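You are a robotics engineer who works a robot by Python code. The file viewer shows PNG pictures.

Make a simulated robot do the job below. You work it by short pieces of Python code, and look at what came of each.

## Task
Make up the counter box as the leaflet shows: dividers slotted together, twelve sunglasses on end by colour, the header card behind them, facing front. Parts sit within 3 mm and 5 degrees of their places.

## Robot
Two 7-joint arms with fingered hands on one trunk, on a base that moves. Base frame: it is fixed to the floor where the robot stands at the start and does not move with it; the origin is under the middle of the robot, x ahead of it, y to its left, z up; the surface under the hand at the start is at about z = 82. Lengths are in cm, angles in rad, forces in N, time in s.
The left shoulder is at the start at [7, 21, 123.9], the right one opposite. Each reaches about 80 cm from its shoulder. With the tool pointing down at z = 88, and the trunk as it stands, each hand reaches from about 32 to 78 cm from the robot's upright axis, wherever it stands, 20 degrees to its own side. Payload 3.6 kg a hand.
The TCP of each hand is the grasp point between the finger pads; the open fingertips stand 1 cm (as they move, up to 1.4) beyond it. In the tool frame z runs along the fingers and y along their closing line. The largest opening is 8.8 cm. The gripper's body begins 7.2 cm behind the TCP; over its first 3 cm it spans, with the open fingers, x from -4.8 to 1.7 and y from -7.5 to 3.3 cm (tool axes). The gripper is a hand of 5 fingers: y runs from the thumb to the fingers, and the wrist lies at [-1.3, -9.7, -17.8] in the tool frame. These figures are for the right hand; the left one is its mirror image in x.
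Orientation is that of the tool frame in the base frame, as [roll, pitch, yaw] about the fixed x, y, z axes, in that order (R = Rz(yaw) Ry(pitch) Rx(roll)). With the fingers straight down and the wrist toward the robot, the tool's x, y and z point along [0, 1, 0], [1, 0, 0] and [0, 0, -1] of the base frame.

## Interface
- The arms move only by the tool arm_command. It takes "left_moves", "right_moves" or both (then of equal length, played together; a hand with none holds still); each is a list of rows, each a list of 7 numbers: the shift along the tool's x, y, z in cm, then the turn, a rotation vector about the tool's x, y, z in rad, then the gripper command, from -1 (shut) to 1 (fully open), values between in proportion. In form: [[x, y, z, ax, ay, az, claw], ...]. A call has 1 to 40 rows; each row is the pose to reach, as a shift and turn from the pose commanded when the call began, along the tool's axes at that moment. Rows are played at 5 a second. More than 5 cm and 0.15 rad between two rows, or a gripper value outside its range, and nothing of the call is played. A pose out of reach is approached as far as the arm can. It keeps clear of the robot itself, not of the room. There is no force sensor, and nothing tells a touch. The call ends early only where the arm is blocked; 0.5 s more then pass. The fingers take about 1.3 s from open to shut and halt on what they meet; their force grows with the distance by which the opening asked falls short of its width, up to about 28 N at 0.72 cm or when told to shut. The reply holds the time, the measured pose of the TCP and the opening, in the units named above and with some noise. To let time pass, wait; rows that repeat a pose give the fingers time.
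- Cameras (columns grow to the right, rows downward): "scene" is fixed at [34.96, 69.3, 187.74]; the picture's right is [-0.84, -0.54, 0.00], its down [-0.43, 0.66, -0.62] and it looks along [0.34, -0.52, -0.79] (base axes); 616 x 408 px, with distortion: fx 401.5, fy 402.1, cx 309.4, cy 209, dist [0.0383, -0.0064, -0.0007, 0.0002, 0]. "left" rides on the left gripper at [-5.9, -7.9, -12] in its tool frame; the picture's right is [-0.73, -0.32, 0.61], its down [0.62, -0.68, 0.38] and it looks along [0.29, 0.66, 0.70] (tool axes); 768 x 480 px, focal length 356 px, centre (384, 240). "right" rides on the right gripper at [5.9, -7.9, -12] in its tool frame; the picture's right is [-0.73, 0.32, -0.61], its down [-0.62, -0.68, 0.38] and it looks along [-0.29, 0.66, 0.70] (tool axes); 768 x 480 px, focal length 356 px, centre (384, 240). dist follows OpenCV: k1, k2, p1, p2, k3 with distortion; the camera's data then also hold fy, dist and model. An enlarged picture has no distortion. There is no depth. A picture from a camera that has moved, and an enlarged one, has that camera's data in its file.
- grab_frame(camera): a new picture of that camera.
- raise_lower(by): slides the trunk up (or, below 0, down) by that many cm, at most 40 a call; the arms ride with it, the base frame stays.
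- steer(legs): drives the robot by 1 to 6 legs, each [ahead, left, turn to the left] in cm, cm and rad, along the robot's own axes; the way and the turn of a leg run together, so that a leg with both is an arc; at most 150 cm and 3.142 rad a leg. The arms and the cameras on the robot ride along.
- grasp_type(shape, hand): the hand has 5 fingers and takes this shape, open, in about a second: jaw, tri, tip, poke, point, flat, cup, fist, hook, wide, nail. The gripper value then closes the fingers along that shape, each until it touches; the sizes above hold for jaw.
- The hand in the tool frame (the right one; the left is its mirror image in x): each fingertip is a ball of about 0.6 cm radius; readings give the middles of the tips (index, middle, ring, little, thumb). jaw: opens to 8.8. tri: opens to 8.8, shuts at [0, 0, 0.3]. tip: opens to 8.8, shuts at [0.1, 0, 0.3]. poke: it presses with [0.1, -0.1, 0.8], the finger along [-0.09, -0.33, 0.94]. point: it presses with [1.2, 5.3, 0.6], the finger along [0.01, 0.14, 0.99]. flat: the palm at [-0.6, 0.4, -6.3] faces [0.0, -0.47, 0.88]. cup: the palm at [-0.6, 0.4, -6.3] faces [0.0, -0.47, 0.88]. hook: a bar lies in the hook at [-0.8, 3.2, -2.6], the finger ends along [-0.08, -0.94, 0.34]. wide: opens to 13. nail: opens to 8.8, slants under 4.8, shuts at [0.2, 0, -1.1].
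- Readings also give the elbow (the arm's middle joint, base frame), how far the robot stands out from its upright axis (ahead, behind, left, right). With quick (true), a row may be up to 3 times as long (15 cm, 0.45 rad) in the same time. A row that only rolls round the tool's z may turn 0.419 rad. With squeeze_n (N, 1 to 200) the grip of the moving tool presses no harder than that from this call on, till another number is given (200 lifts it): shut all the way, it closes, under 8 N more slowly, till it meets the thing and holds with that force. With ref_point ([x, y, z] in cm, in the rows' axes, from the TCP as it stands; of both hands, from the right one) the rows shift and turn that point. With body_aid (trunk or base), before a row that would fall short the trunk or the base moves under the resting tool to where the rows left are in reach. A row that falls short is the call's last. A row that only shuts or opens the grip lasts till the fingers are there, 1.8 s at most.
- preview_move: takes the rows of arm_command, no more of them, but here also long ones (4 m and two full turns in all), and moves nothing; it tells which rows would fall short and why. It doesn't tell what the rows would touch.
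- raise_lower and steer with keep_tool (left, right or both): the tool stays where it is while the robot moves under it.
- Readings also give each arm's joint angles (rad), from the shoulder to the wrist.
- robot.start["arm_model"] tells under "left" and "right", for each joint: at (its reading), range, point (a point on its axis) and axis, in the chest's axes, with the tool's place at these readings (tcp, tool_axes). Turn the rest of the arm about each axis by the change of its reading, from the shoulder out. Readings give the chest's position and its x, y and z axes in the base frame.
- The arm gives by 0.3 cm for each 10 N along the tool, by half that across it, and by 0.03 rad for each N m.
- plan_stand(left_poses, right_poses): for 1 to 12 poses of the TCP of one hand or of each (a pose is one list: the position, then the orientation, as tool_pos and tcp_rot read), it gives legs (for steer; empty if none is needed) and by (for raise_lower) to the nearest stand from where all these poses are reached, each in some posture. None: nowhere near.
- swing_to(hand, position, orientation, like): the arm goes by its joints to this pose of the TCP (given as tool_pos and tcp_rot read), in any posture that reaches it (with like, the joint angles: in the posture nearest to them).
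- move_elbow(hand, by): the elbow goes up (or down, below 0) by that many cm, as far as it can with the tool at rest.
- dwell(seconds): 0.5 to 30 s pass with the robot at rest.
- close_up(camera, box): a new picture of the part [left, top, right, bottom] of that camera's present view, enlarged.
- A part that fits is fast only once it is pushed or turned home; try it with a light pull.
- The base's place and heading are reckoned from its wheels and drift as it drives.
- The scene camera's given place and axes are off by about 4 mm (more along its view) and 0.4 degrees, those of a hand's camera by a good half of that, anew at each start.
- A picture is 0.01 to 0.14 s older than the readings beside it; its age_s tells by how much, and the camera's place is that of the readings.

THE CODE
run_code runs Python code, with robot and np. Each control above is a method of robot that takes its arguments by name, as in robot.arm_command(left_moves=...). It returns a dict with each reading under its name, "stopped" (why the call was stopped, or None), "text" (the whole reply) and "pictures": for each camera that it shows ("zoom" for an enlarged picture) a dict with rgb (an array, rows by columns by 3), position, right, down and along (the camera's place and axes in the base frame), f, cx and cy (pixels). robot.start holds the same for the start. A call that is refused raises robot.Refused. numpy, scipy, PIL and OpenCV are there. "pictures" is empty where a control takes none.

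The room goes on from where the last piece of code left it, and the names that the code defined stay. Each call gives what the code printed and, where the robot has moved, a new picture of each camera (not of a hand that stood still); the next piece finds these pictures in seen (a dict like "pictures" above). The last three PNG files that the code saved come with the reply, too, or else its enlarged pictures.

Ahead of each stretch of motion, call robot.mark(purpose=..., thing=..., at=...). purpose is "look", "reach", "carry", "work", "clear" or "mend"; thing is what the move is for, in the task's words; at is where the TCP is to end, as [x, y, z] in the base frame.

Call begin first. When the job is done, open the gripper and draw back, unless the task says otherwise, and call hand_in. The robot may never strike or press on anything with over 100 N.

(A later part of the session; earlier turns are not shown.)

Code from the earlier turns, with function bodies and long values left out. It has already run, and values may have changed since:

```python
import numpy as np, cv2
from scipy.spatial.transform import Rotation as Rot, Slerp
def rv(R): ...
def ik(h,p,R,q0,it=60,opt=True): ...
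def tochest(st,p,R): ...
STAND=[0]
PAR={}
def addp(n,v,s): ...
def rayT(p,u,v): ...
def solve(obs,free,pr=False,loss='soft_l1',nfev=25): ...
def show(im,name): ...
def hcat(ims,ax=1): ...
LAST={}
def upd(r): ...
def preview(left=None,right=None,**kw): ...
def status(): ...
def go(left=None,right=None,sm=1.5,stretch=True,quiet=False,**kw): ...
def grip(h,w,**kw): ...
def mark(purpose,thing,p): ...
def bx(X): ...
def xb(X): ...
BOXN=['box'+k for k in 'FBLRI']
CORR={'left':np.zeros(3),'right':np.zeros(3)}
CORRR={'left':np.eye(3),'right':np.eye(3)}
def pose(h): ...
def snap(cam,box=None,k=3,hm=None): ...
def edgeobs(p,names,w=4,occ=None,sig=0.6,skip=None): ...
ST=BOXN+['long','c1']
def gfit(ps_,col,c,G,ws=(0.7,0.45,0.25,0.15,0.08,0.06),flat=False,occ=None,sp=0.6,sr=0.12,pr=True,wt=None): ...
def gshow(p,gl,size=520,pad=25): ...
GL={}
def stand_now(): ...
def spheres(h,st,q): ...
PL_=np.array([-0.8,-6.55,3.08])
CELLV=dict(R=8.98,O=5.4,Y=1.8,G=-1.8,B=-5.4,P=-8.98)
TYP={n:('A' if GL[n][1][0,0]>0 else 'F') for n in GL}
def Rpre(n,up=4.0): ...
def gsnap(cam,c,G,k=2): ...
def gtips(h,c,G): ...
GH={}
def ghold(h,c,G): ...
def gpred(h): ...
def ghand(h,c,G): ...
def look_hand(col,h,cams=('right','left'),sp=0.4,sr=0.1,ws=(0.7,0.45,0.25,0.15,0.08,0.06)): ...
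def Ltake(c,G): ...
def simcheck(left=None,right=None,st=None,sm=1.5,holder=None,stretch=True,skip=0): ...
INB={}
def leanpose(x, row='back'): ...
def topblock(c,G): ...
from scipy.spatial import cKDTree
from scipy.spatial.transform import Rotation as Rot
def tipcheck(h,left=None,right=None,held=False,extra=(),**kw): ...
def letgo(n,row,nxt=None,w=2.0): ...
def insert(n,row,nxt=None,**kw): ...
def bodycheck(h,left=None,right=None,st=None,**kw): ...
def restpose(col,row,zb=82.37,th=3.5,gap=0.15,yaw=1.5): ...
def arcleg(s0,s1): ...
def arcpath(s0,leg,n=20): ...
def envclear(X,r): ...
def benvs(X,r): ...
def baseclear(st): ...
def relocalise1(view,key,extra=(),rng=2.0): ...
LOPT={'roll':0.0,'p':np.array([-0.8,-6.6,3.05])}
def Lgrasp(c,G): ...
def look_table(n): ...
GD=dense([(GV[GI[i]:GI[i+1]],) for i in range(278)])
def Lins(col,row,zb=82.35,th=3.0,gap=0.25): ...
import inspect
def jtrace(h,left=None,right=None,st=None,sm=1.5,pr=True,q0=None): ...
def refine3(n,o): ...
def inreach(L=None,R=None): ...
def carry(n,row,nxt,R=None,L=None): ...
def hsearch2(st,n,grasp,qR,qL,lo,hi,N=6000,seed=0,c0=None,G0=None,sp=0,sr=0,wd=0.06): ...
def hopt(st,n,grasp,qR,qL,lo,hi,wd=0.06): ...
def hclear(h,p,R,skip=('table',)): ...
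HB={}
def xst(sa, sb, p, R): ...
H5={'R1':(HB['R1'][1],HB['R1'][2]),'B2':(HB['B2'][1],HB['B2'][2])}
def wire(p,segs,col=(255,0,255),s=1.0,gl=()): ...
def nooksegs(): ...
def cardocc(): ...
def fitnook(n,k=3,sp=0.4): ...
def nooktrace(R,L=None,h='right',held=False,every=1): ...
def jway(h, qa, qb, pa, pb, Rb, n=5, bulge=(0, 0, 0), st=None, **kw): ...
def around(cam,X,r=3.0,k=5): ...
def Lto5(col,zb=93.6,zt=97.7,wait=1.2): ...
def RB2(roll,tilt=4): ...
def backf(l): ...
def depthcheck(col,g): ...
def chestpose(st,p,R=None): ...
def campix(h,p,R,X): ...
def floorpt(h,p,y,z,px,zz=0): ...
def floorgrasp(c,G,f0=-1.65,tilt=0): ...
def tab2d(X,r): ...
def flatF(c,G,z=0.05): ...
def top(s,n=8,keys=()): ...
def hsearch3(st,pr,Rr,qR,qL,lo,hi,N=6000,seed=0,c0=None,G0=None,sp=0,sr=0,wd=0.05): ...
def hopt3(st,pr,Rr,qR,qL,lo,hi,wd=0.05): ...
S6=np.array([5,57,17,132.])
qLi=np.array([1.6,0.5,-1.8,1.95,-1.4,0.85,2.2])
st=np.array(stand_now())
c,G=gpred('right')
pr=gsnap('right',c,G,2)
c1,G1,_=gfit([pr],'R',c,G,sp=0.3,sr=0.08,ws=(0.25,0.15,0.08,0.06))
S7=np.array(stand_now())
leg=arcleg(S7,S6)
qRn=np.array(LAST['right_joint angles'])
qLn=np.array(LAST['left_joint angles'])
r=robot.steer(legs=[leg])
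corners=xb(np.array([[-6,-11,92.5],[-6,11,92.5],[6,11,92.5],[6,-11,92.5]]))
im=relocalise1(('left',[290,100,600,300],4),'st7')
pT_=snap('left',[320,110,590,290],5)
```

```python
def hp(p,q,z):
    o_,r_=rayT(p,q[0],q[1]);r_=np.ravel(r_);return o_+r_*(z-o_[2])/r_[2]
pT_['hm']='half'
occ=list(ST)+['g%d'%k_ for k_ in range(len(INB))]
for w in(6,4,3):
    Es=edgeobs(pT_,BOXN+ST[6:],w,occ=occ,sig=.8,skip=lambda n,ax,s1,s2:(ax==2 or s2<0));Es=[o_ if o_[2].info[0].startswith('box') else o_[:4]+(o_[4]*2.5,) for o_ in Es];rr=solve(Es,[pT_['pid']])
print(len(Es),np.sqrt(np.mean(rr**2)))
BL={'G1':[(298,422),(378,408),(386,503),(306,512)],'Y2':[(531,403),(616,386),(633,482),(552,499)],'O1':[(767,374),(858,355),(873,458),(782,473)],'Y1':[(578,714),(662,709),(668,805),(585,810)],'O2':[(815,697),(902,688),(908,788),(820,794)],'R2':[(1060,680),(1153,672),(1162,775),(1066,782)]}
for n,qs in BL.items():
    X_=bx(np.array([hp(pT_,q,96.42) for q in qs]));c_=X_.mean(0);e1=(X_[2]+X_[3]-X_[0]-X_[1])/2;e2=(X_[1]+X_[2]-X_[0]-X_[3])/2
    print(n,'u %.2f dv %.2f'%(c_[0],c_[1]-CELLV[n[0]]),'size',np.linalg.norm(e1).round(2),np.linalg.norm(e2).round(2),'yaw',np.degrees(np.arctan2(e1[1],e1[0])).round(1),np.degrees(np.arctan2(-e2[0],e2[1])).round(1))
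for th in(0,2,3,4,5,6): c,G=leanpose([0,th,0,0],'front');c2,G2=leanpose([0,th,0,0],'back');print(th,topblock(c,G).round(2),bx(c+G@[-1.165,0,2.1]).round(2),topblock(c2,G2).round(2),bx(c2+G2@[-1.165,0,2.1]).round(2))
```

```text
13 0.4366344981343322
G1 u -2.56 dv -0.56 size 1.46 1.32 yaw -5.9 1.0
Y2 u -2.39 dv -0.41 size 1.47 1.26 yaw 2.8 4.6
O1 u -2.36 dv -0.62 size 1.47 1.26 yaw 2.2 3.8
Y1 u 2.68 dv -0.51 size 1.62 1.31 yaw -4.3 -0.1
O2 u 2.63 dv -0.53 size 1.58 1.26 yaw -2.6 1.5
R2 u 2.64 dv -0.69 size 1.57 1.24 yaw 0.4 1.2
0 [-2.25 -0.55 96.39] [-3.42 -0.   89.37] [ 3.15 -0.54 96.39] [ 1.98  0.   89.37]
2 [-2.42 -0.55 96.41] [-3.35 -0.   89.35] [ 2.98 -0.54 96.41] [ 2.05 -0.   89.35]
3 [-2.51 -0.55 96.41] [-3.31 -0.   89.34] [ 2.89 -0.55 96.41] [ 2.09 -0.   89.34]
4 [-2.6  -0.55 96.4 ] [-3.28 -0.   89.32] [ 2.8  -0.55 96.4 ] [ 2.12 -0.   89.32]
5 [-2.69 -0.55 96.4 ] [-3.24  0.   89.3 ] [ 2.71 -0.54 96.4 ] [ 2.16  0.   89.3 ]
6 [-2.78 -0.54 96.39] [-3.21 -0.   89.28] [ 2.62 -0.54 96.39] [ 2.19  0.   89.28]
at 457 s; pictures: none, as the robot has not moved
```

```python
src=inspect.getsource(benvs).replace("[47.3,56.5,82],[52.5,75,96.5]","[42.3,56.5,82],[52.5,78.5,96.5]");exec(src)
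for n,(th,dv,yw) in {'G1':(3,0,-2),'Y2':(1.5,0.1,3.5),'O1':(1.2,-0.08,3),'B2':(3.2,-0.03,-2)}.items(): INB[n]=leanpose([CELLV[n[0]]+dv,th,0,yw],'front')
S6=np.array(stand_now());qRn=np.array(LAST['right_joint angles']);qLn=np.array(LAST['left_joint angles']);Rr=GH['right'][1].T;pr_=-Rr@GH['right'][0]
HB['R6']=hopt3(S6,pr_,Rr,qRn,qLi,[49,38,99],[62,48,108],wd=0.06);H5['R1']=HB['R6'][1:3]
LOPT.update(roll=0,p=np.array([-0.8,-6.45,3.1]))
p,R_1=Lgrasp(*H5['R1']);tL=dict(p=p-4.5*R_1[:,2],R=R_1,w=3.0);tH=ghand('right',*H5['R1']);print(tL['p'].round(1),tH['p'].round(1))
L=[tL];R=[tH];_=jtrace('left',L,R);Qs=jtrace('right',L,R,pr=False);print(Qs[-1].round(2));s=simcheck(L,R,holder='right');t_=tipcheck('left',L,R);bodycheck('left',L,R);preview(L,R)
```

```text
s 0.30 c [ 56.2  47.5 105.1] f [-0.12  0.02 -0.99] l [ 0.53 -0.85 -0.08] 
  qR [1.48, 1.35, -1.73, 2.09, 1.22, -0.83, 0.64] qL [1.56, 0.17, -2.02, 1.83, -2.37, 0.39, 0.96] m 0.42 0.48 env 6.8 self 11.5
[ 47.9  55.1 107.1] [ 56.2  44.4 106.2]
[ 1.86  0.23 -2.    1.97 -1.69  1.05  2.03] 0.002 0.36
[ 1.86  0.23 -2.01  2.   -1.77  1.01  2.  ] 0.0 0.4
[ 1.83  0.25 -1.99  2.04 -1.88  1.    1.96] 0.0 0.41
[ 1.78  0.27 -1.97  2.07 -1.98  0.99  1.89] 0.001 0.42
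[ 1.73  0.29 -1.95  2.1  -2.08  0.99  1.82] 0.001 0.41
[ 1.66  0.31 -1.92  2.12 -2.17  0.98  1.72] 0.001 0.4
[ 1.59  0.34 -1.89  2.13 -2.25  0.97  1.6 ] 0.002 0.39
[ 1.52  0.36 -1.85  2.13 -2.31  0.95  1.46] 0.002 0.39
[ 1.44  0.39 -1.8   2.12 -2.35  0.92  1.29] 0.003 0.4
[ 1.36  0.41 -1.75  2.1  -2.37  0.88  1.11] 0.003 0.41
[ 1.28  0.42 -1.7   2.07 -2.36  0.83  0.92] 0.003 0.44
[ 1.22  0.42 -1.65  2.04 -2.32  0.78  0.71] 0.003 0.48
[ 1.17  0.42 -1.62  2.   -2.26  0.73  0.51] 0.002 0.52
[ 1.13  0.41 -1.58  1.98 -2.23  0.74  0.41] 0.001 0.53
[ 1.01  1.34 -1.2   2.09  1.19 -0.93  0.59]
sim min [Lmarg Lenv Rmarg Renv self g-hand g-env] [ 0.36  6.46  0.38 14.79 12.68  3.11 12.22] at [ 0 13  0  0  1 13  0] of 14
left tips/held vs standing pairs: min [8.39] at [37] of 43 start [10.09]
left body vs standing pairs [11.0, 10.9, 10.6, 10.3, 9.9, 9.6, 9.2, 8.8, 8.4, 8.1, 7.8, 7.6, 7.4, 7.4, 7.5]
14 rows; every row is in reach
left fingertips at the last pose, as now bent (base frame): [[66.1, 32.0, 105.0], [64.6, 31.7, 105.0], [62.6, 36.1, 108.2], [61.5, 36.6, 108.4], [65.7, 31.8, 109.1]]
right fingertips at the last pose, as now bent (base frame): [[71.2, 20.2, 105.7], [71.5, 18.8, 105.6], [69.9, 16.3, 111.3], [70.0, 15.3, 111.7], [66.6, 18.6, 106.1]]
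at 457 s; pictures: scene
```

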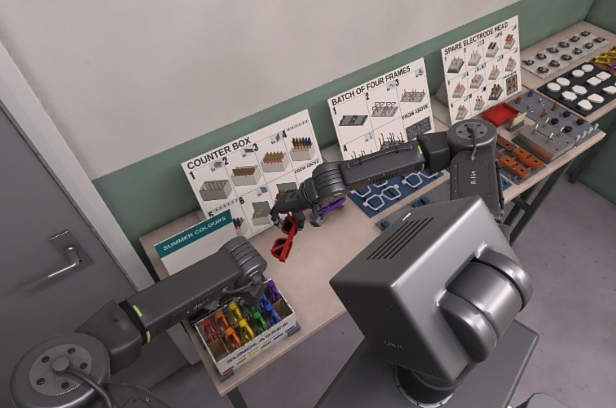

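```python
mark('carry','red sunglasses to the hand-over',tH['p']);go(L,R)
o,P_=look_hand('R','right');print('L-R',(o['left'][0]-o['right'][0]).round(2),'off plan',(o['right'][0]-H5['R1'][0]).round(2),np.degrees(rv(o['right'][1]@H5['R1'][1].T)).round(1))
refine3('R1',o)
```

```text
t 461.1
left [ 47.99  55.16 106.86] y [-0.116, 0.022, -0.993] z [0.525, -0.847, -0.08] w 2.87 q [1.625, 0.29, -2.089, 1.99, -2.52, 0.379, 1.098]
right [ 56.13  44.26 106.21] y [0.846, 0.525, -0.093] z [-0.152, 0.072, -0.986] w 3.49 q [1.473, 1.367, -1.712, 2.103, 1.229, -0.834, 0.634]
gfit [('right', '170/260', 0.032)] moved [-0.01, -0.0, 0.08] [1.5, -0.4, -0.5] sd [0.02, 0.02, 0.05] [0.6, 0.4, 0.3]
gfit [('left', '155/260', 0.036)] moved [0.03, 0.19, -0.28] [0.6, 0.9, 0.0] sd [0.02, 0.07, 0.03] [0.2, 0.3, 0.2]
L-R [ 0.01  0.2  -0.29] off plan [-0.1  -0.13  0.17] [ 1.8 -0.1 -0.5]
gfit [('left', '137/260', 0.049)] moved [-0.06, 0.07, 0.04] [-0.1, 0.2, -0.6] sd [0.02, 0.07, 0.03] [0.2, 0.3, 0.2]
left only top end [ 50.23  51.6  106.89] right [ 50.2   51.3  106.99]
gfit [('left', '84/260', 0.042), ('scene', '129/260', 0.071)] moved [0.25, -0.14, 0.05] [-1.7, 1.1, 1.7] sd [0.01, 0.01, 0.01] [0.2, 0.3, 0.1]
left+scene top end [ 50.34  51.36 106.86]
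at 461 s; pictures: scene, right, left, a.png
```

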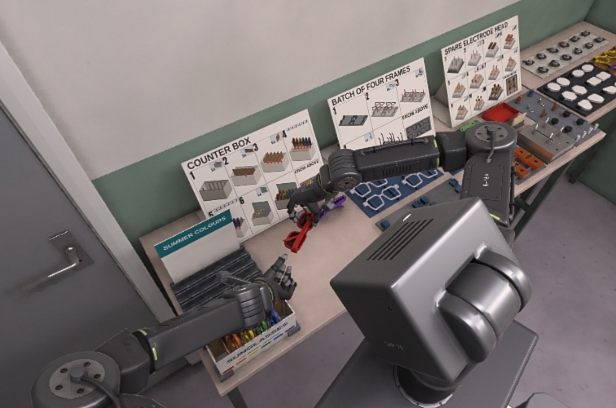

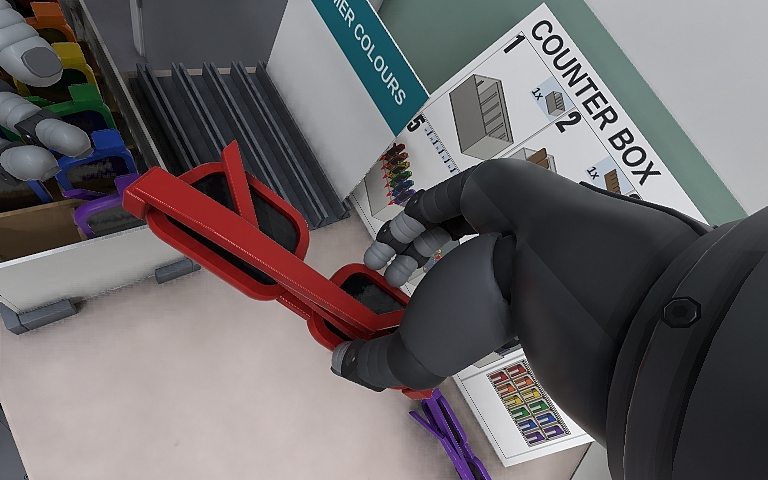

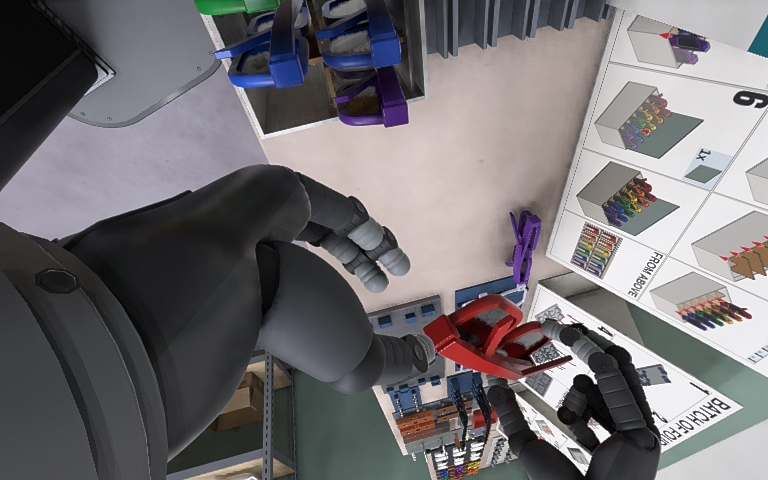

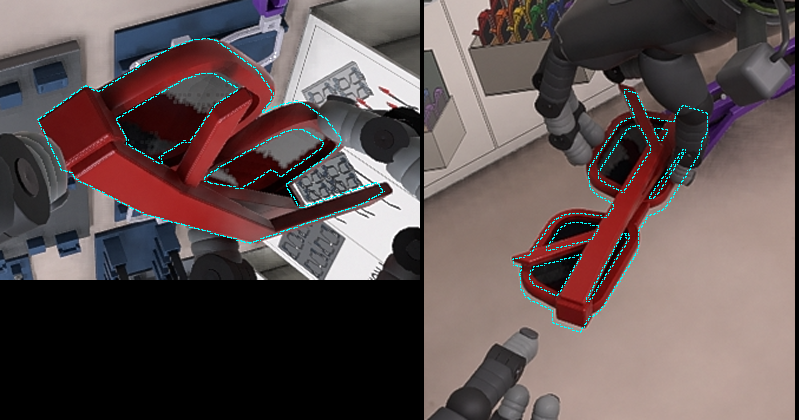

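```python
G=o['left'][1];c=np.array([50.25,51.4,106.9])-G@PL_;L=Ltake(c,G);inreach(L);mark('reach','red sunglasses (left hand takes the top end)',L[-1]['p']);go(L,quiet=True)
pl=gsnap('left',c,G,2);pl['hm']='half';cL,GL_,_=gfit([pl],'R',c,G,sp=0.25,sr=0.02,ws=(0.45,0.25,0.15,0.1,0.08,0.06));print('by left',gtips('left',cL,GL_).round(2).tolist())
o['right']=depthcheck('R',o['right']);ps=gsnap('scene',cL,GL_,6);cS,GS_,_=gfit([ps],'R',cL,GL_,sp=0.25,sr=0.02,ws=(0.45,0.25,0.15,0.1,0.08,0.06))
pz=snap('right',[40,90,260,290],3);show(hcat([pz['rgb'],gshow(ps,[(cS,GS_)],500,90)]),'a.png')
```

```text
gfit [('left', '165/260', 0.032)] moved [0.03, 0.02, 0.02] [-0.0, -0.5, 0.2] sd [0.02, 0.05, 0.03] [0.3, 0.4, 0.2]
by left [[1.02, -5.88, 2.28], [1.16, -5.87, 3.93], [-3.07, -6.14, 3.13]]
left tips by right camera [[1.15, -5.96, 2.14], [1.27, -5.98, 3.79], [-2.95, -6.23, 2.94]] gap 4.16 w 2.87
gfit [('scene', '138/260', 0.052)] moved [0.09, 0.11, 0.18] [-0.9, 0.4, 1.2] sd [0.11, 0.07, 0.18] [0.4, 0.4, 0.2]
at 463 s; pictures: scene, left, a.png
```

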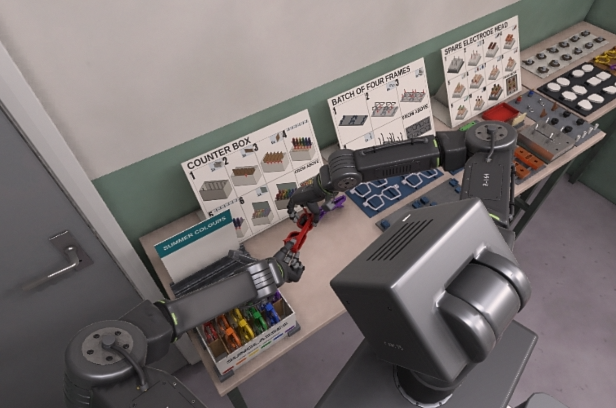

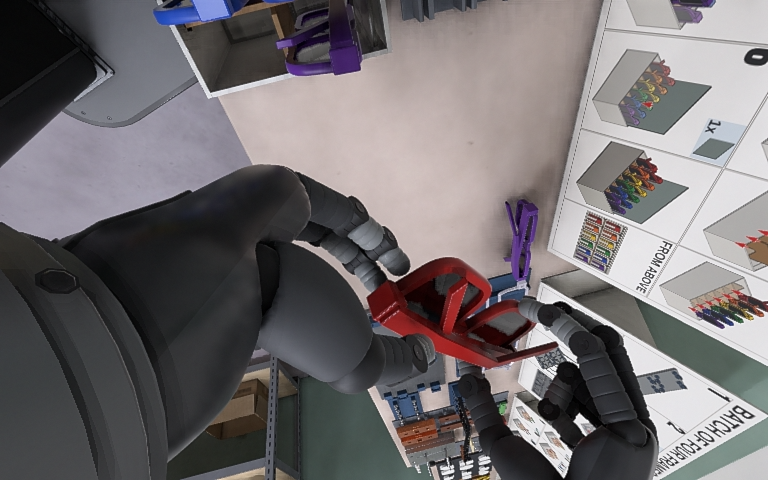

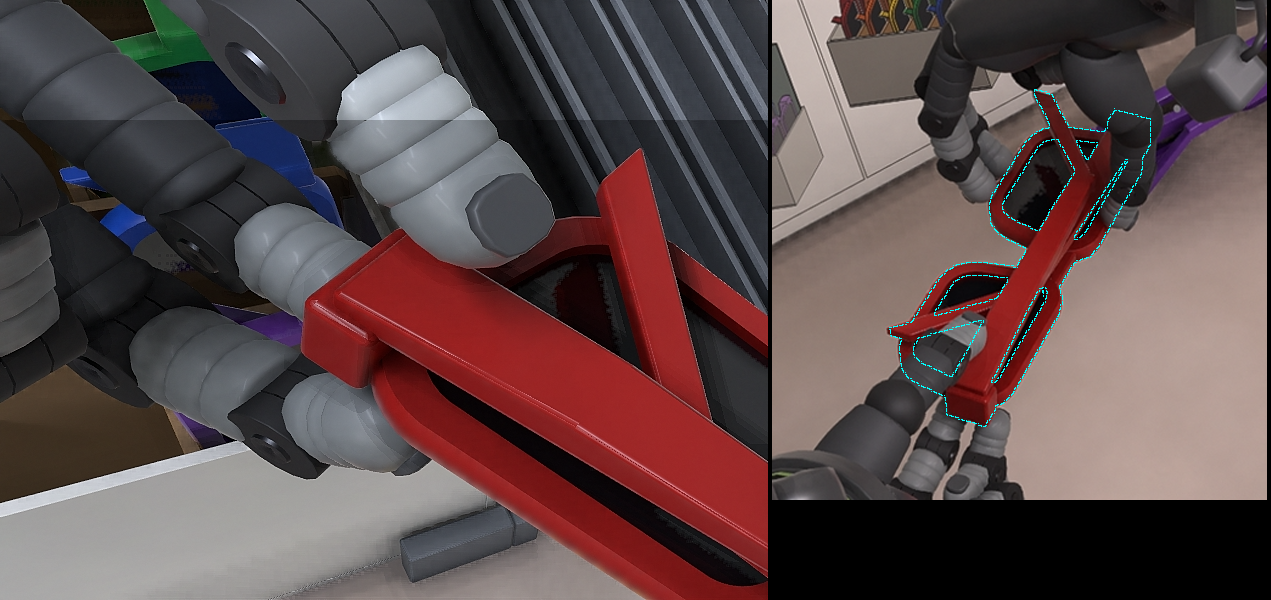

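```python
grip('left',0,squeeze_n=8,quiet=True);ghold('left',cL,GL_);o['right']=depthcheck('R',o['right']);print(LAST['left_fingertips'])
pz=snap('right',[40,90,260,290],3);show(pz['rgb'],'a.png')
```

```text
left tips by right camera [[0.63, -5.83, 2.35], [0.58, -5.95, 3.82], [-1.95, -6.12, 2.99]] gap 2.57 w 1.01
[[-0.72, 1.12, 0.42], [0.75, 1.11, 0.33], [2.14, -0.6, -5.11], [2.97, -0.54, -5.64], [0.0, -1.45, 0.25]]
at 465 s; pictures: scene, left, a.png
```

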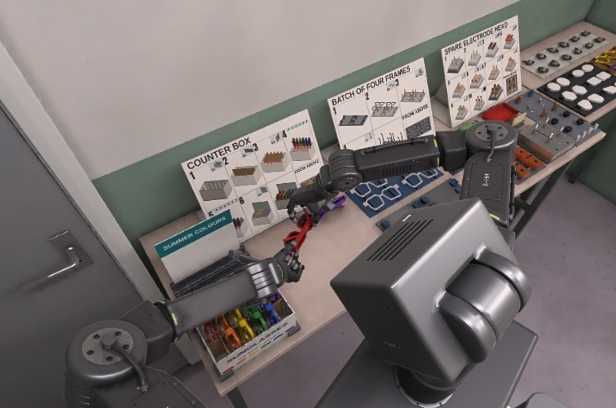

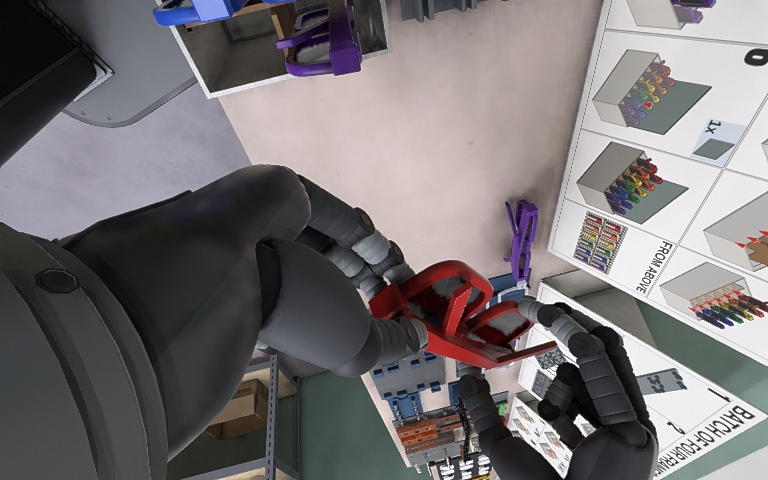

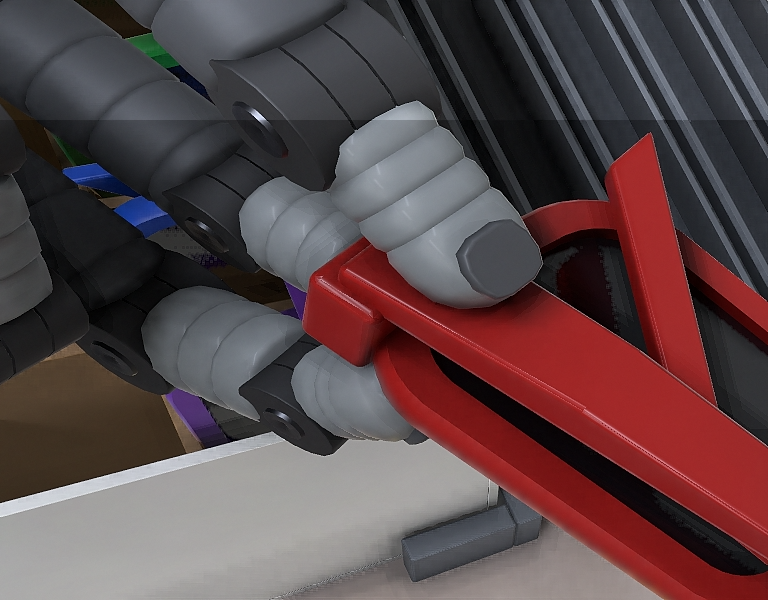

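```python
mark('clear','red sunglasses (right hand lets go)',pose('right')[0]);grip('right',5.8,quiet=True)
o,P_=look_hand('R','left',sp=0.25,sr=0.06);ghold('left',*o['left']);print('tips',gtips('left',*o['left']).round(2).tolist(),LAST['left_fingertips']);o['right']=depthcheck('R',o['right'])
c,G=o['right'];print('right tips',gtips('right',c,G).round(2).tolist())
```

```text
gfit [('left', '149/260', 0.033)] moved [-0.16, 0.06, -0.03] [2.4, 1.3, -2.0] sd [0.02, 0.07, 0.04] [0.3, 0.4, 0.2]
gfit [('right', '168/260', 0.026)] moved [0.04, -0.19, -0.07] [0.4, -0.4, 0.6] sd [0.01, 0.02, 0.04] [0.4, 0.3, 0.2]
tips [[0.44, -5.7, 2.49], [0.41, -5.75, 3.96], [-2.04, -6.05, 3.2]] [[-0.72, 1.12, 0.42], [0.75, 1.11, 0.33], [2.12, -0.49, -5.41], [3.11, -0.37, -5.93], [0.03, -1.37, 0.17]]
left tips by right camera [[0.44, -5.89, 2.37], [0.42, -5.95, 3.84], [-2.05, -6.22, 3.11]] gap 2.49 w 0.98
right tips [[-1.06, 1.69, -1.91], [-1.07, 3.2, -1.93], [-1.11, 2.65, 5.13]]
at 466 s; pictures: scene, right, a.png
```

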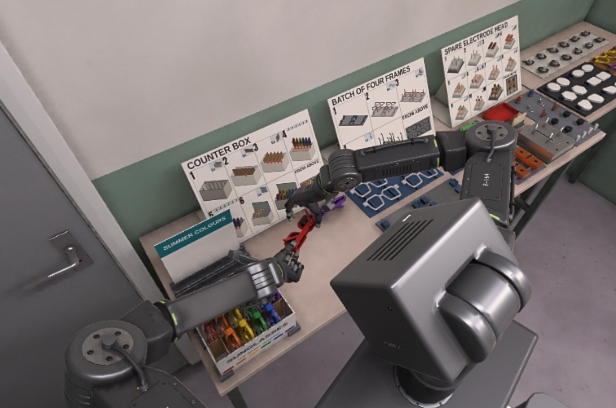

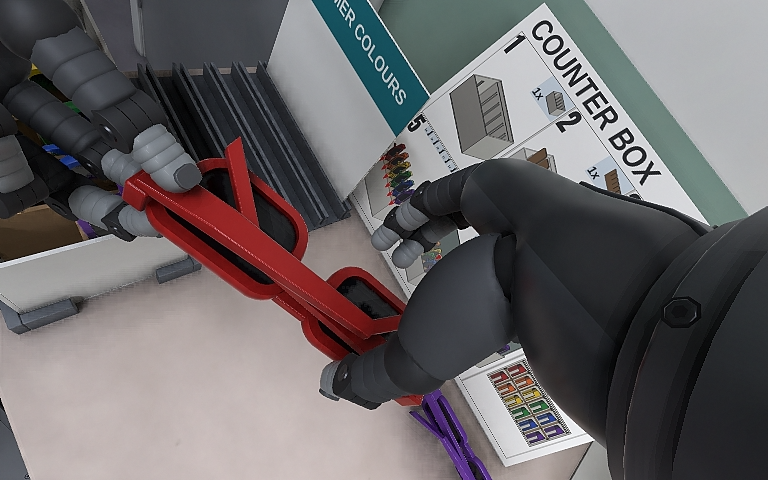

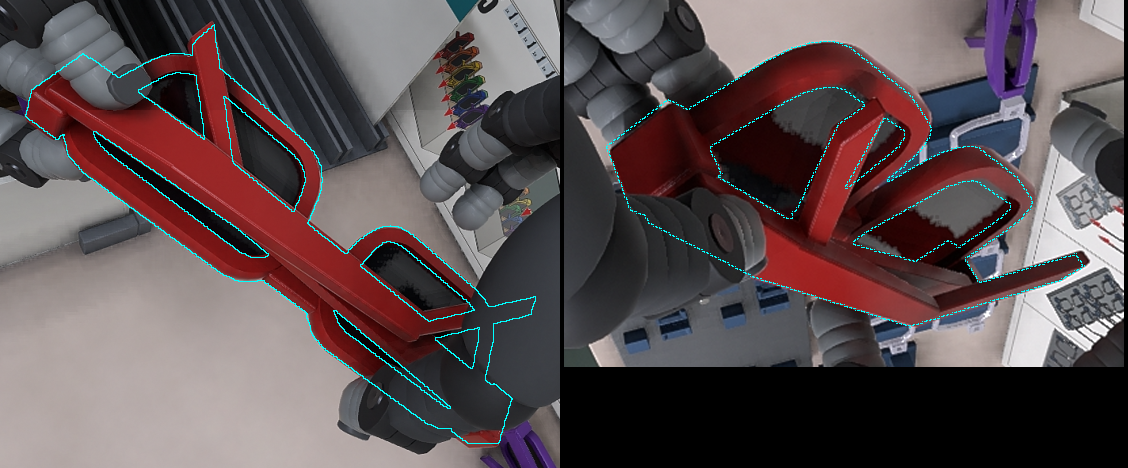

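```python
S6=np.array(stand_now());p0,R0=pose('right');pl0,Rl0=pose('left');qLn=np.array(LAST['left_joint angles'])
TYP['P2']='A';t=Rpre('P2')
R=[dict(p=p0-0.4*R0[:,1]-1.0*R0[:,2],v=1.2),dict(p=p0-0.4*R0[:,1]-3.5*R0[:,2],v=2.4),dict(p=[63,33,103],R=Slerp([0,1],Rot.from_matrix([R0,t['R']]))(0.7).as_matrix(),w=3.4),dict(**t,v=2.6)]
c1,G1=restpose('R','front',93.6,th=2.0,gap=0.15);e=ghand('left',c1+[-0.3,0.15,3.7],G1);mid=dict(p=e['p']+[-0.5,-9,0.8],R=e['R'])
qb=ik('left',*tochest(S6,mid['p'],mid['R']),np.array([1.5,0.7,-1.75,1.99,-1.4,0.85,2.4]),it=30)[0];print(qb.round(2))
L=[dict(wait=1.4)]+jway('left',qLn,qb,pl0,mid['p'],mid['R'],n=4,bulge=(0,-2,1.5))+[dict(**e,v=3.0),dict(**ghand('left',c1+[0,0.15,0],G1),v=1.6)]
_=jtrace('left',L,R);nooktrace(R,L,every=3);s=simcheck(L,R,holder='left');print(s[:10,5].round(1));t_=tipcheck('left',L,R,held=True);print(t_[::3,1].round(1));bodycheck('left',L,R);preview(L,R)
```

```text
[ 1.73  0.5  -1.84  1.86 -1.14  0.83  2.5 ]
[ 1.49  0.2  -1.9   1.82 -2.14  0.5   0.66] 0.0 0.6
[ 1.37  0.23 -1.77  1.83 -2.13  0.62  0.55] 0.007 0.64
[ 1.29  0.25 -1.68  1.85 -2.15  0.72  0.59] 0.002 0.65
[ 1.25  0.26 -1.62  1.88 -2.17  0.8   0.72] 0.0 0.61
[ 1.25  0.26 -1.6   1.91 -2.18  0.85  0.86] 0.0 0.56
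[ 1.27  0.26 -1.59  1.93 -2.17  0.89  1.02] 0.001 0.53
[ 1.3   0.26 -1.6   1.95 -2.16  0.91  1.17] 0.001 0.51
[ 1.34  0.26 -1.62  1.96 -2.13  0.92  1.32] 0.001 0.5
[ 1.38  0.26 -1.63  1.97 -2.09  0.92  1.47] 0.001 0.49
[ 1.42  0.26 -1.64  1.98 -2.05  0.92  1.6 ] 0.001 0.49
[ 1.46  0.27 -1.65  1.98 -2.    0.92  1.72] 0.001 0.49
[ 1.49  0.27 -1.66  1.98 -1.95  0.92  1.84] 0.001 0.49
[ 1.52  0.28 -1.66  1.98 -1.9   0.92  1.94] 0.0 0.5
[ 1.55  0.3  -1.67  1.98 -1.84  0.91  2.03] 0.0 0.5
[ 1.57  0.31 -1.67  1.97 -1.77  0.91  2.11] 0.0 0.51
[ 1.59  0.33 -1.68  1.96 -1.71  0.9   2.19] 0.0 0.51
[ 1.6   0.35 -1.68  1.96 -1.64  0.89  2.26] 0.0 0.52
[ 1.62  0.38 -1.69  1.94 -1.57  0.89  2.33] 0.0 0.53
[ 1.64  0.4  -1.71  1.93 -1.49  0.88  2.38] 0.0 0.53
[ 1.66  0.43 -1.73  1.91 -1.41  0.87  2.42] 0.001 0.54
[ 1.68  0.46 -1.76  1.89 -1.32  0.86  2.46] 0.001 0.55
[ 1.7   0.48 -1.79  1.88 -1.23  0.85  2.49] 0.001 0.51
[ 1.71  0.52 -1.82  1.86 -1.16  0.85  2.48] 0.001 0.52
[ 1.71  0.59 -1.83  1.86 -1.11  0.87  2.4 ] 0.0 0.54
[ 1.71  0.65 -1.83  1.84 -1.08  0.91  2.31] 0.0 0.51
[ 1.69  0.7  -1.84  1.83 -1.07  0.93  2.25] 0.0 0.48
[ 1.66  0.7  -1.84  1.81 -1.08  0.92  2.23] 0.0 0.49
[ 1.62  0.69 -1.84  1.8  -1.11  0.91  2.22] 0.0 0.51
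[ 1.6   0.69 -1.83  1.79 -1.12  0.91  2.21] 0.0 0.51
[ 56.   44.2 106.4] [1.4, 1.37, -1.63, 2.1, 1.24, -0.86, 0.62] m 0.42 arm pairs 32.7 {'pairs': 16.8, 'card': 17.8, 'box': 19.2, 'rack': 24.7} 
[ 56.1  43.9 108.3] [1.24, 1.38, -1.39, 2.11, 1.28, -0.94, 0.58] m 0.40 arm pairs 34.0 {'pairs': 18.3, 'card': 18.7, 'box': 20.9, 'rack': 26.6} 
[ 57.6  41.7 108.4] [1.15, 1.4, -1.28, 2.07, 1.25, -0.95, 0.59] m 0.44 arm pairs 34.9 {'card': 19.4, 'pairs': 20.5, 'box': 22.7, 'leaf': 25.6} 
[ 60.1  37.7 105.9] [1.01, 1.43, -1.21, 2.0, 1.14, -0.89, 0.65] m 0.52 arm pairs 34.8 {'card': 20.9, 'leaf': 22.3, 'leafback': 22.3, 'pairs': 23.3} 
[ 62.5  33.8 103.5] [0.88, 1.42, -1.15, 1.9, 1.04, -0.84, 0.73] m 0.57 arm pairs 34.8 {'leaf': 19.1, 'leafback': 19.1, 'card': 23.5} 
[ 64.   31.9 100.8] [0.78, 1.39, -1.09, 1.8, 0.97, -0.79, 0.75] m 0.62 arm table 32.9 {'leaf': 16.5, 'leafback': 16.5, 'pairs': 24.6} 
[65.3 30.6 98.1] [0.7, 1.34, -1.05, 1.7, 0.93, -0.74, 0.74] m 0.67 arm table 30.3 {'leaf': 14.1, 'leafback': 14.1, 'leaf2': 22.2} 
[66.5 29.2 95.4] [0.63, 1.27, -1.0, 1.59, 0.9, -0.7, 0.72] m 0.71 arm table 27.8 {'leaf': 11.7, 'leafback': 11.7, 'leaf2': 19.5} 
[67.8 27.9 92.7] [0.58, 1.2, -0.96, 1.47, 0.87, -0.66, 0.69] m 0.76 arm table 25.2 {'leaf': 9.3, 'leafback': 9.3, 'leaf2': 16.9} 
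[69.  26.6 90.1] [0.55, 1.12, -0.92, 1.33, 0.86, -0.62, 0.64] m 0.80 arm table 22.7 {'leaf': 7.0, 'leafback': 7.0, 'leaf2': 14.4} 
sim min [Lmarg Lenv Rmarg Renv self g-hand g-env] [ 0.48  7.21  0.4   6.75 11.34  0.69  1.05] at [25  0  3 28  0  3 28] of 29
[ 0.9  1.2  1.2  0.7  1.6  2.4  2.7  4.7  7.6 10.7]
left tips/held vs standing pairs: min [9.53 0.86] at [87 87] of 88 start [10.68 11.02]
[11.  11.  11.  10.8 10.7 10.5 10.4 10.2  9.9  9.3  8.4  7.5  6.6  5.6  4.7  3.9  3.4  3.1  2.7  2.5  2.5  2.   1.7  1.6  1.5  1.1  2.   1.2  0.9  0.9]
left body vs standing pairs [8.1, 8.1, 8.1, 8.5, 9.2, 9.9, 10.6, 11.4, 12.1, 12.7, 13.2, 13.7, 14.2, 14.6, 14.9, 15.1, 15.3, 15.6, 15.8, 15.9, 16.0, 16.1, 16.1, 16.0, 15.8, 15.6, 14.9, 13.6, 12.2, 11.6]
29 rows; every row is in reach
left fingertips at the last pose, as now bent (base frame): [[69.6, 52.0, 106.4], [70.9, 51.5, 106.5], [72.6, 52.4, 112.3], [73.5, 52.0, 112.8], [71.0, 54.0, 106.6]]
right fingertips at the last pose, as now bent (base frame): [[78.7, -2.7, 89.6], [78.2, -4.1, 89.6], [73.9, -4.1, 94.7], [73.5, -4.9, 95.3], [71.7, -1.2, 89.6]]
at 466 s; pictures: scene
```

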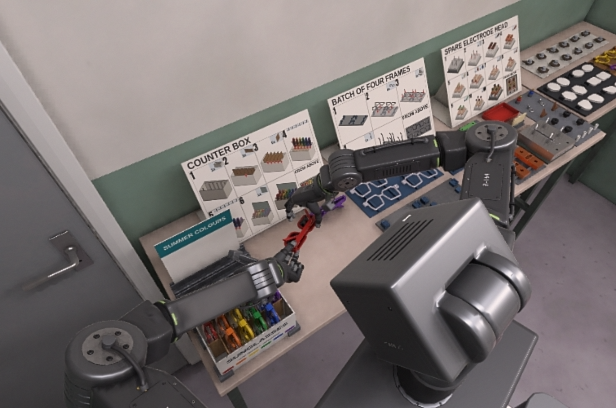

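```python
L[0]=dict(wait=4.0);R[0]['v']=1.6;R[1]['v']=3.2
s=simcheck(L,R,holder='left');print(s[:10,5].round(1));assert s[2:,5].min()>1.1
carry('R1','front','P2',R=R,L=L);print(gtips('left',*gpred('left')).round(2).tolist(),LAST['left_fingertips'])
```

```text
sim min [Lmarg Lenv Rmarg Renv self g-hand g-env] [ 0.48  7.2   0.4   6.75 11.36  0.93  1.05] at [27  1  2 30  0  0 30] of 31
[0.9 1.1 1.6 2.2 2.5 1.6 2.1 3.1 5.1 7.6]
sim min [Lmarg Lenv Rmarg Renv self g-hand g-env] [ 0.48  7.2   0.4   6.75 11.36  0.93  1.05] at [27  1  2 30  0  0 30] of 31
left tips/held vs standing pairs: min [9.53 0.86] at [93 93] of 94 start [10.68 11.02]
t 472.7
left [ 45.28  76.13 106.9 ] y [0.057, -0.997, -0.05] z [0.006, 0.05, -0.999] w 0.89 q [1.346, 0.719, -1.501, 1.812, -1.337, 1.093, 2.313]
right [69.18 26.32 89.73] y [0.999, 0.041, 0.004] z [0.004, -0.002, -1.0] w 3.5 q [1.138, 1.168, -1.81, 1.312, 0.85, -0.393, 1.014]
gfit [('right', '195/260', 0.034)] moved [-0.4, -0.44, 0.31] [0.0, 0.0, -1.9] sd [0.03, 0.01, 0.05] [0.0, 0.0, 0.1]
P2 [69.8  26.02 82.61] f [1.0, 0.006, -0.0]
box edges [9, 12] rms 0.39 corr [0.1  0.12 0.15] [47.972, 67.608, 0.012]
by the hand: centre [ -3.45   9.17 100.86] low part u -5.39..-1.05 v 7.96..10.35 zmin 93.86 rot [ 0.3 -2.1  1.7]
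gfit [('left', '131/260', 0.037), ('scene', '166/260', 0.052)] moved [-0.15, 0.07, -0.25] [1.6, 2.5, 0.8] sd [0.01, 0.01, 0.02] [0.1, 0.1, 0.2]
centre [ -3.6    9.24 100.64] low part u -5.73..-1.42 v 8.06..10.55 zmin 93.57 rot [2.  0.4 2.4]
[[0.34, -5.98, 2.37], [0.35, -5.96, 3.88], [-2.09, -6.24, 3.17]] [[-0.72, 1.12, 0.42], [0.79, 1.14, 0.47], [2.09, -0.39, -5.53], [3.11, -0.37, -5.93], [0.1, -1.31, 0.22]]
at 473 s; pictures: scene, right, left, a.png, b.png
```

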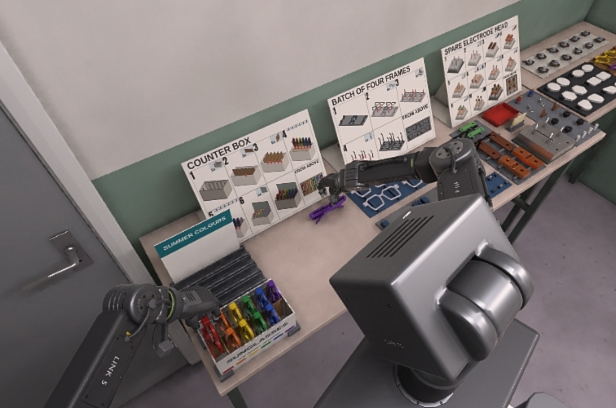

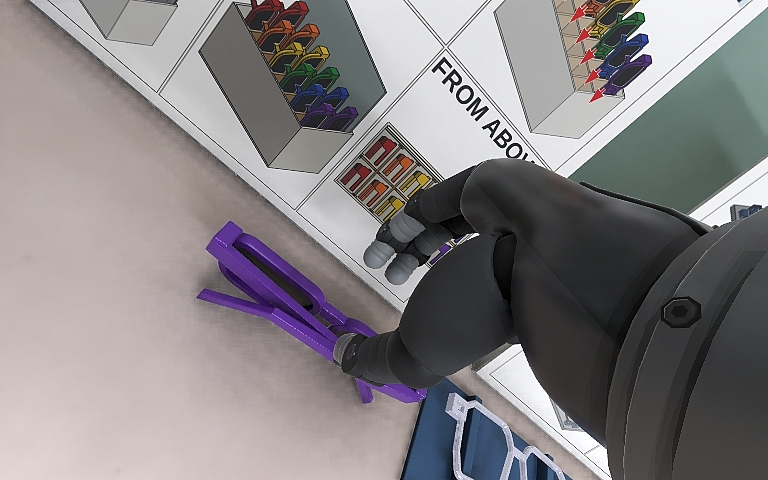

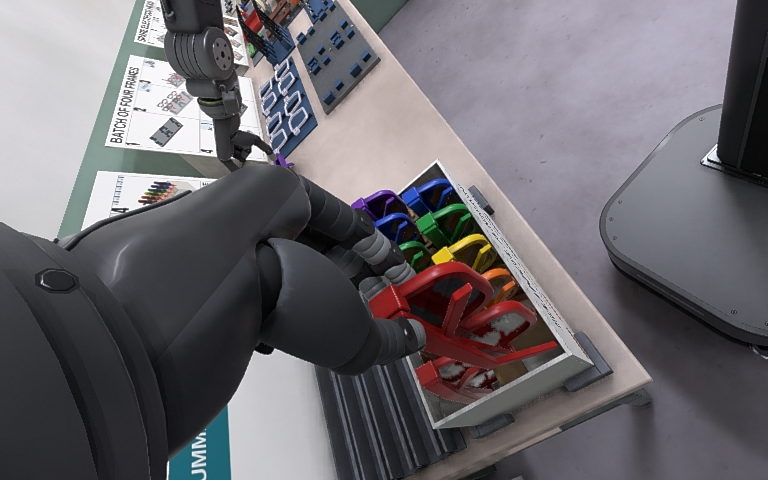

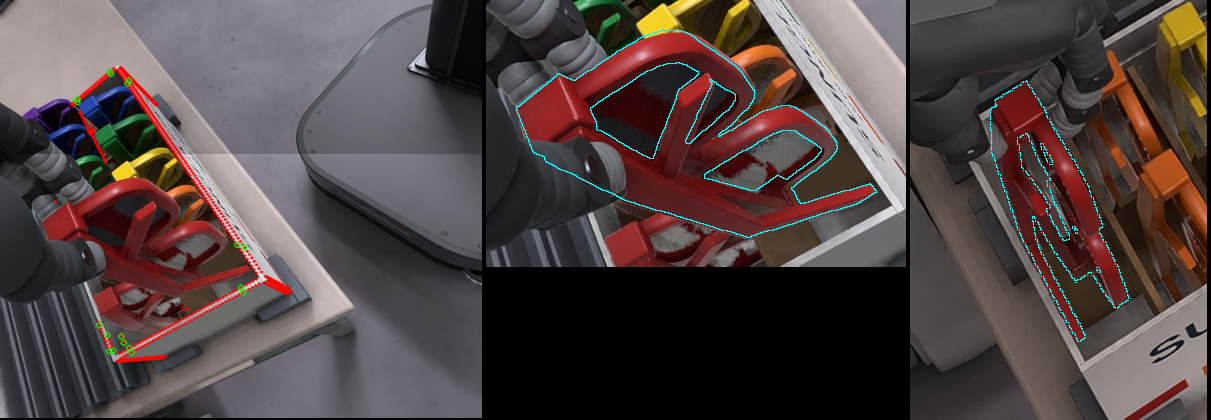

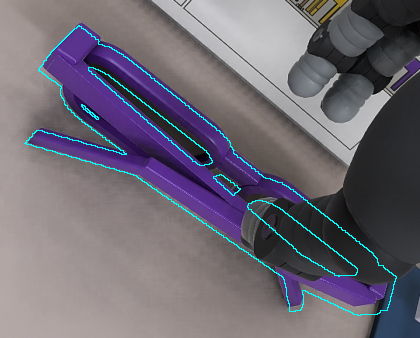

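```python
def fingerclear(p,R_1,dw=0,ang=33,r=0.66,skip=()):
    ft=np.array(LAST['left_fingertips']);out={}
    for nm,k,sg in(('index',0,1),('middle',1,1),('thumb',4,-1)):
        a=ft[k]+[0,sg*dw/2,0];X_=a+np.linspace(0,2.5,14)[:,None]*[0,sg*np.sin(np.radians(ang)),-np.cos(np.radians(ang))]
        d={n:cKDTree(GD@G.T+c).query(X_@R_1.T+p)[0].min()-r for n,(c,G) in INB.items() if n not in skip};n=min(d,key=d.get);out[nm]=(n,round(float(d[n]),2))
    return out
CELLV0=dict(CELLV);CELLV['R']=9.02
L=Lins('R','front');print([np.round(w['p'],2).tolist() for w in L])
for ang in(25,35,42): print(ang,fingerclear(L[-1]['p'],L[-1]['R'],0,ang),fingerclear(L[-1]['p'],L[-1]['R'],0.6,ang))
pz=snap('scene',[195,290,240,335],6);show(pz['rgb'],'a.png')
```

```text
[[45.43, 76.24, 106.56], [45.41, 76.24, 103.76], [45.41, 76.24, 97.11], [45.36, 76.24, 95.81]]
25 {'index': ('O1', 0.64), 'middle': ('O1', 0.61), 'thumb': ('R2', 1.63)} {'index': ('O1', 0.38), 'middle': ('O1', 0.34), 'thumb': ('R2', 1.72)}
35 {'index': ('O1', 0.36), 'middle': ('O1', 0.33), 'thumb': ('R2', 1.63)} {'index': ('O1', 0.12), 'middle': ('O1', 0.08), 'thumb': ('R2', 1.72)}
42 {'index': ('O1', 0.14), 'middle': ('O1', 0.12), 'thumb': ('R2', 1.63)} {'index': ('O1', -0.07), 'middle': ('O1', -0.1), 'thumb': ('R2', 1.72)}
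at 473 s; pictures: a.png
```

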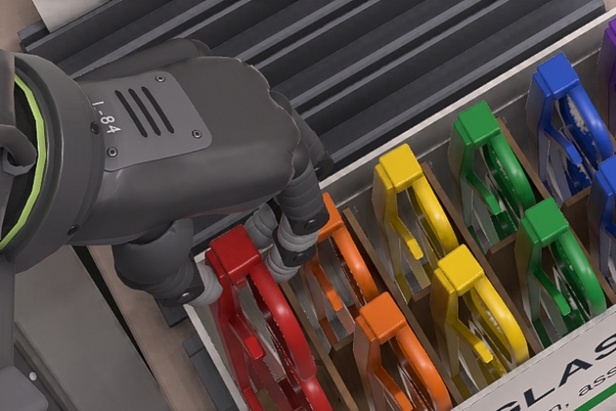

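```python
GL['P2']=(np.array([69.9,26.1,82.22]),GL['P2'][1]);P=insert('R1','front','P2',gap=0.2,th=2.6)
```

```text
left tips/held vs standing pairs: min [1.03 0.58] at [33 10] of 34 start [9.73 1.24]
t 475.6
left [45.42 76.43 95.93] y [0.046, -0.999, -0.013] z [0.064, 0.016, -0.998] w 1.07 q [1.124, 0.686, -1.557, 1.677, -1.435, 0.899, 2.098]
right [68.84 26.23 85.89] y [1.0, 0.007, 0.001] z [0.001, 0.0, -1.0] w 3.5 q [1.023, 1.094, -1.766, 1.201, 0.749, -0.342, 1.133]
box edges [8, 12] rms 0.41 corr [ 0.03 -0.09 -0.02] [47.973, 67.606, 0.012]
by the hand: centre [-3.27  8.97 89.28] low part u -5.19..-0.82 v 7.72..10.11 zmin 82.29 rot [-0.4 -2.7  1.5]
gfit [('left', '126/260', 0.037), ('scene', '128/260', 0.058)] moved [-0.16, 0.03, -0.04] [0.6, 1.2, -1.0] sd [0.04, 0.01, 0.02] [0.1, 0.4, 0.3]
centre [-3.43  9.01 89.25] low part u -5.40..-1.11 v 7.84..10.19 zmin 82.24 rot [ 0.2 -1.5  0.4]
at 476 s; pictures: scene, right, left, a.png
```

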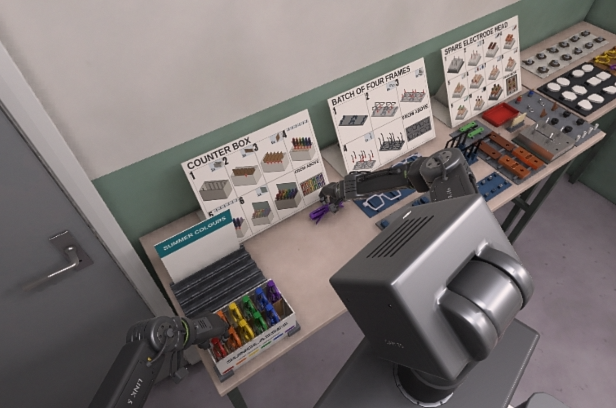

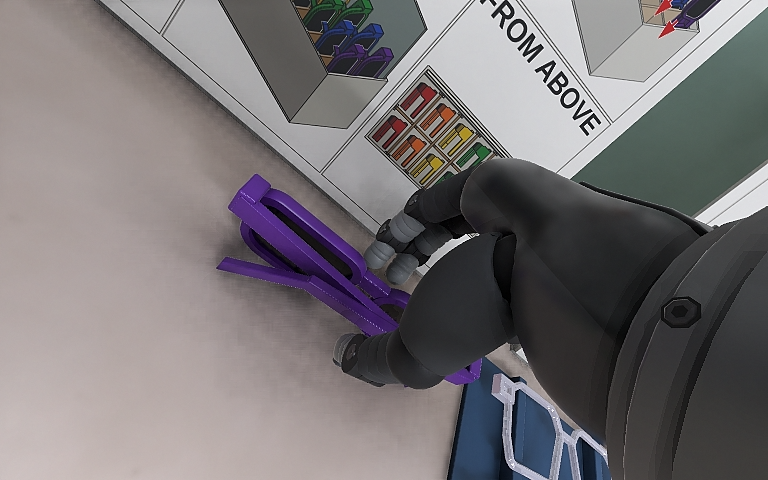

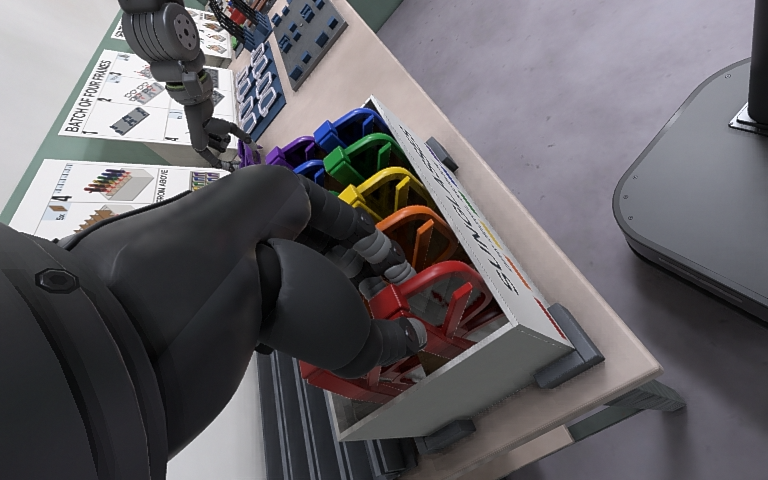

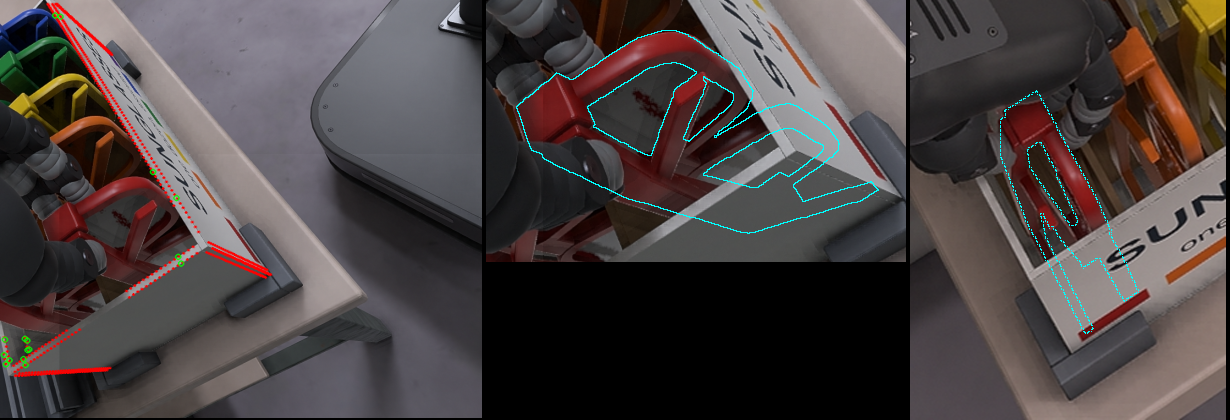

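```python
CELLV['R']=8.96;p=look_table('P2');print(gtips('right',*GL['P2']).round(2).tolist())
letgo('R1','front','P2',w=1.9)
```

```text
gfit [('right', '194/260', 0.031)] moved [-0.06, 0.07, 0.23] [0.0, 0.0, 0.2] sd [0.03, 0.01, 0.04] [0.0, 0.0, 0.2]
P2 [69.84 26.17 82.45] f [1.0, 0.009, -0.0]
[[1.34, 0.82, 3.35], [1.32, -0.7, 3.28], [-3.53, 0.09, 3.38]]
t 477.1
left [45.34 76.24 95.77] y [0.043, -0.999, -0.008] z [0.061, 0.01, -0.998] w 1.87 q [1.124, 0.686, -1.557, 1.676, -1.435, 0.899, 2.098]
right [68.82 26.24 85.91] y [1.0, 0.007, 0.001] z [0.001, 0.0, -1.0] w 1.69 q [1.023, 1.094, -1.766, 1.201, 0.749, -0.342, 1.133]
gfit [('left', '141/260', 0.033), ('scene', '132/260', 0.064)] moved [-0.05, 0.06, -0.15] [0.4, 1.0, 0.3] sd [0.04, 0.01, 0.02] [0.1, 0.4, 0.2]
centre [-3.41  9.02 89.19] low part u -5.34..-1.00 v 7.86..10.22 zmin 82.19 rot [ 0.4 -2.5  0.3]
top block [-2.48  8.43 96.25]
gfit [('right', '174/260', 0.026)] moved [-0.32, -0.08, 0.02] [3.0, 0.6, 2.6] sd [0.02, 0.02, 0.04] [0.3, 0.3, 0.2]
tips in glasses frame [[0.54, 0.93, 3.19], [0.72, -0.53, 3.32], [-2.39, 0.23, 3.43]]
at 477 s; pictures: scene, right, left, a.png
```

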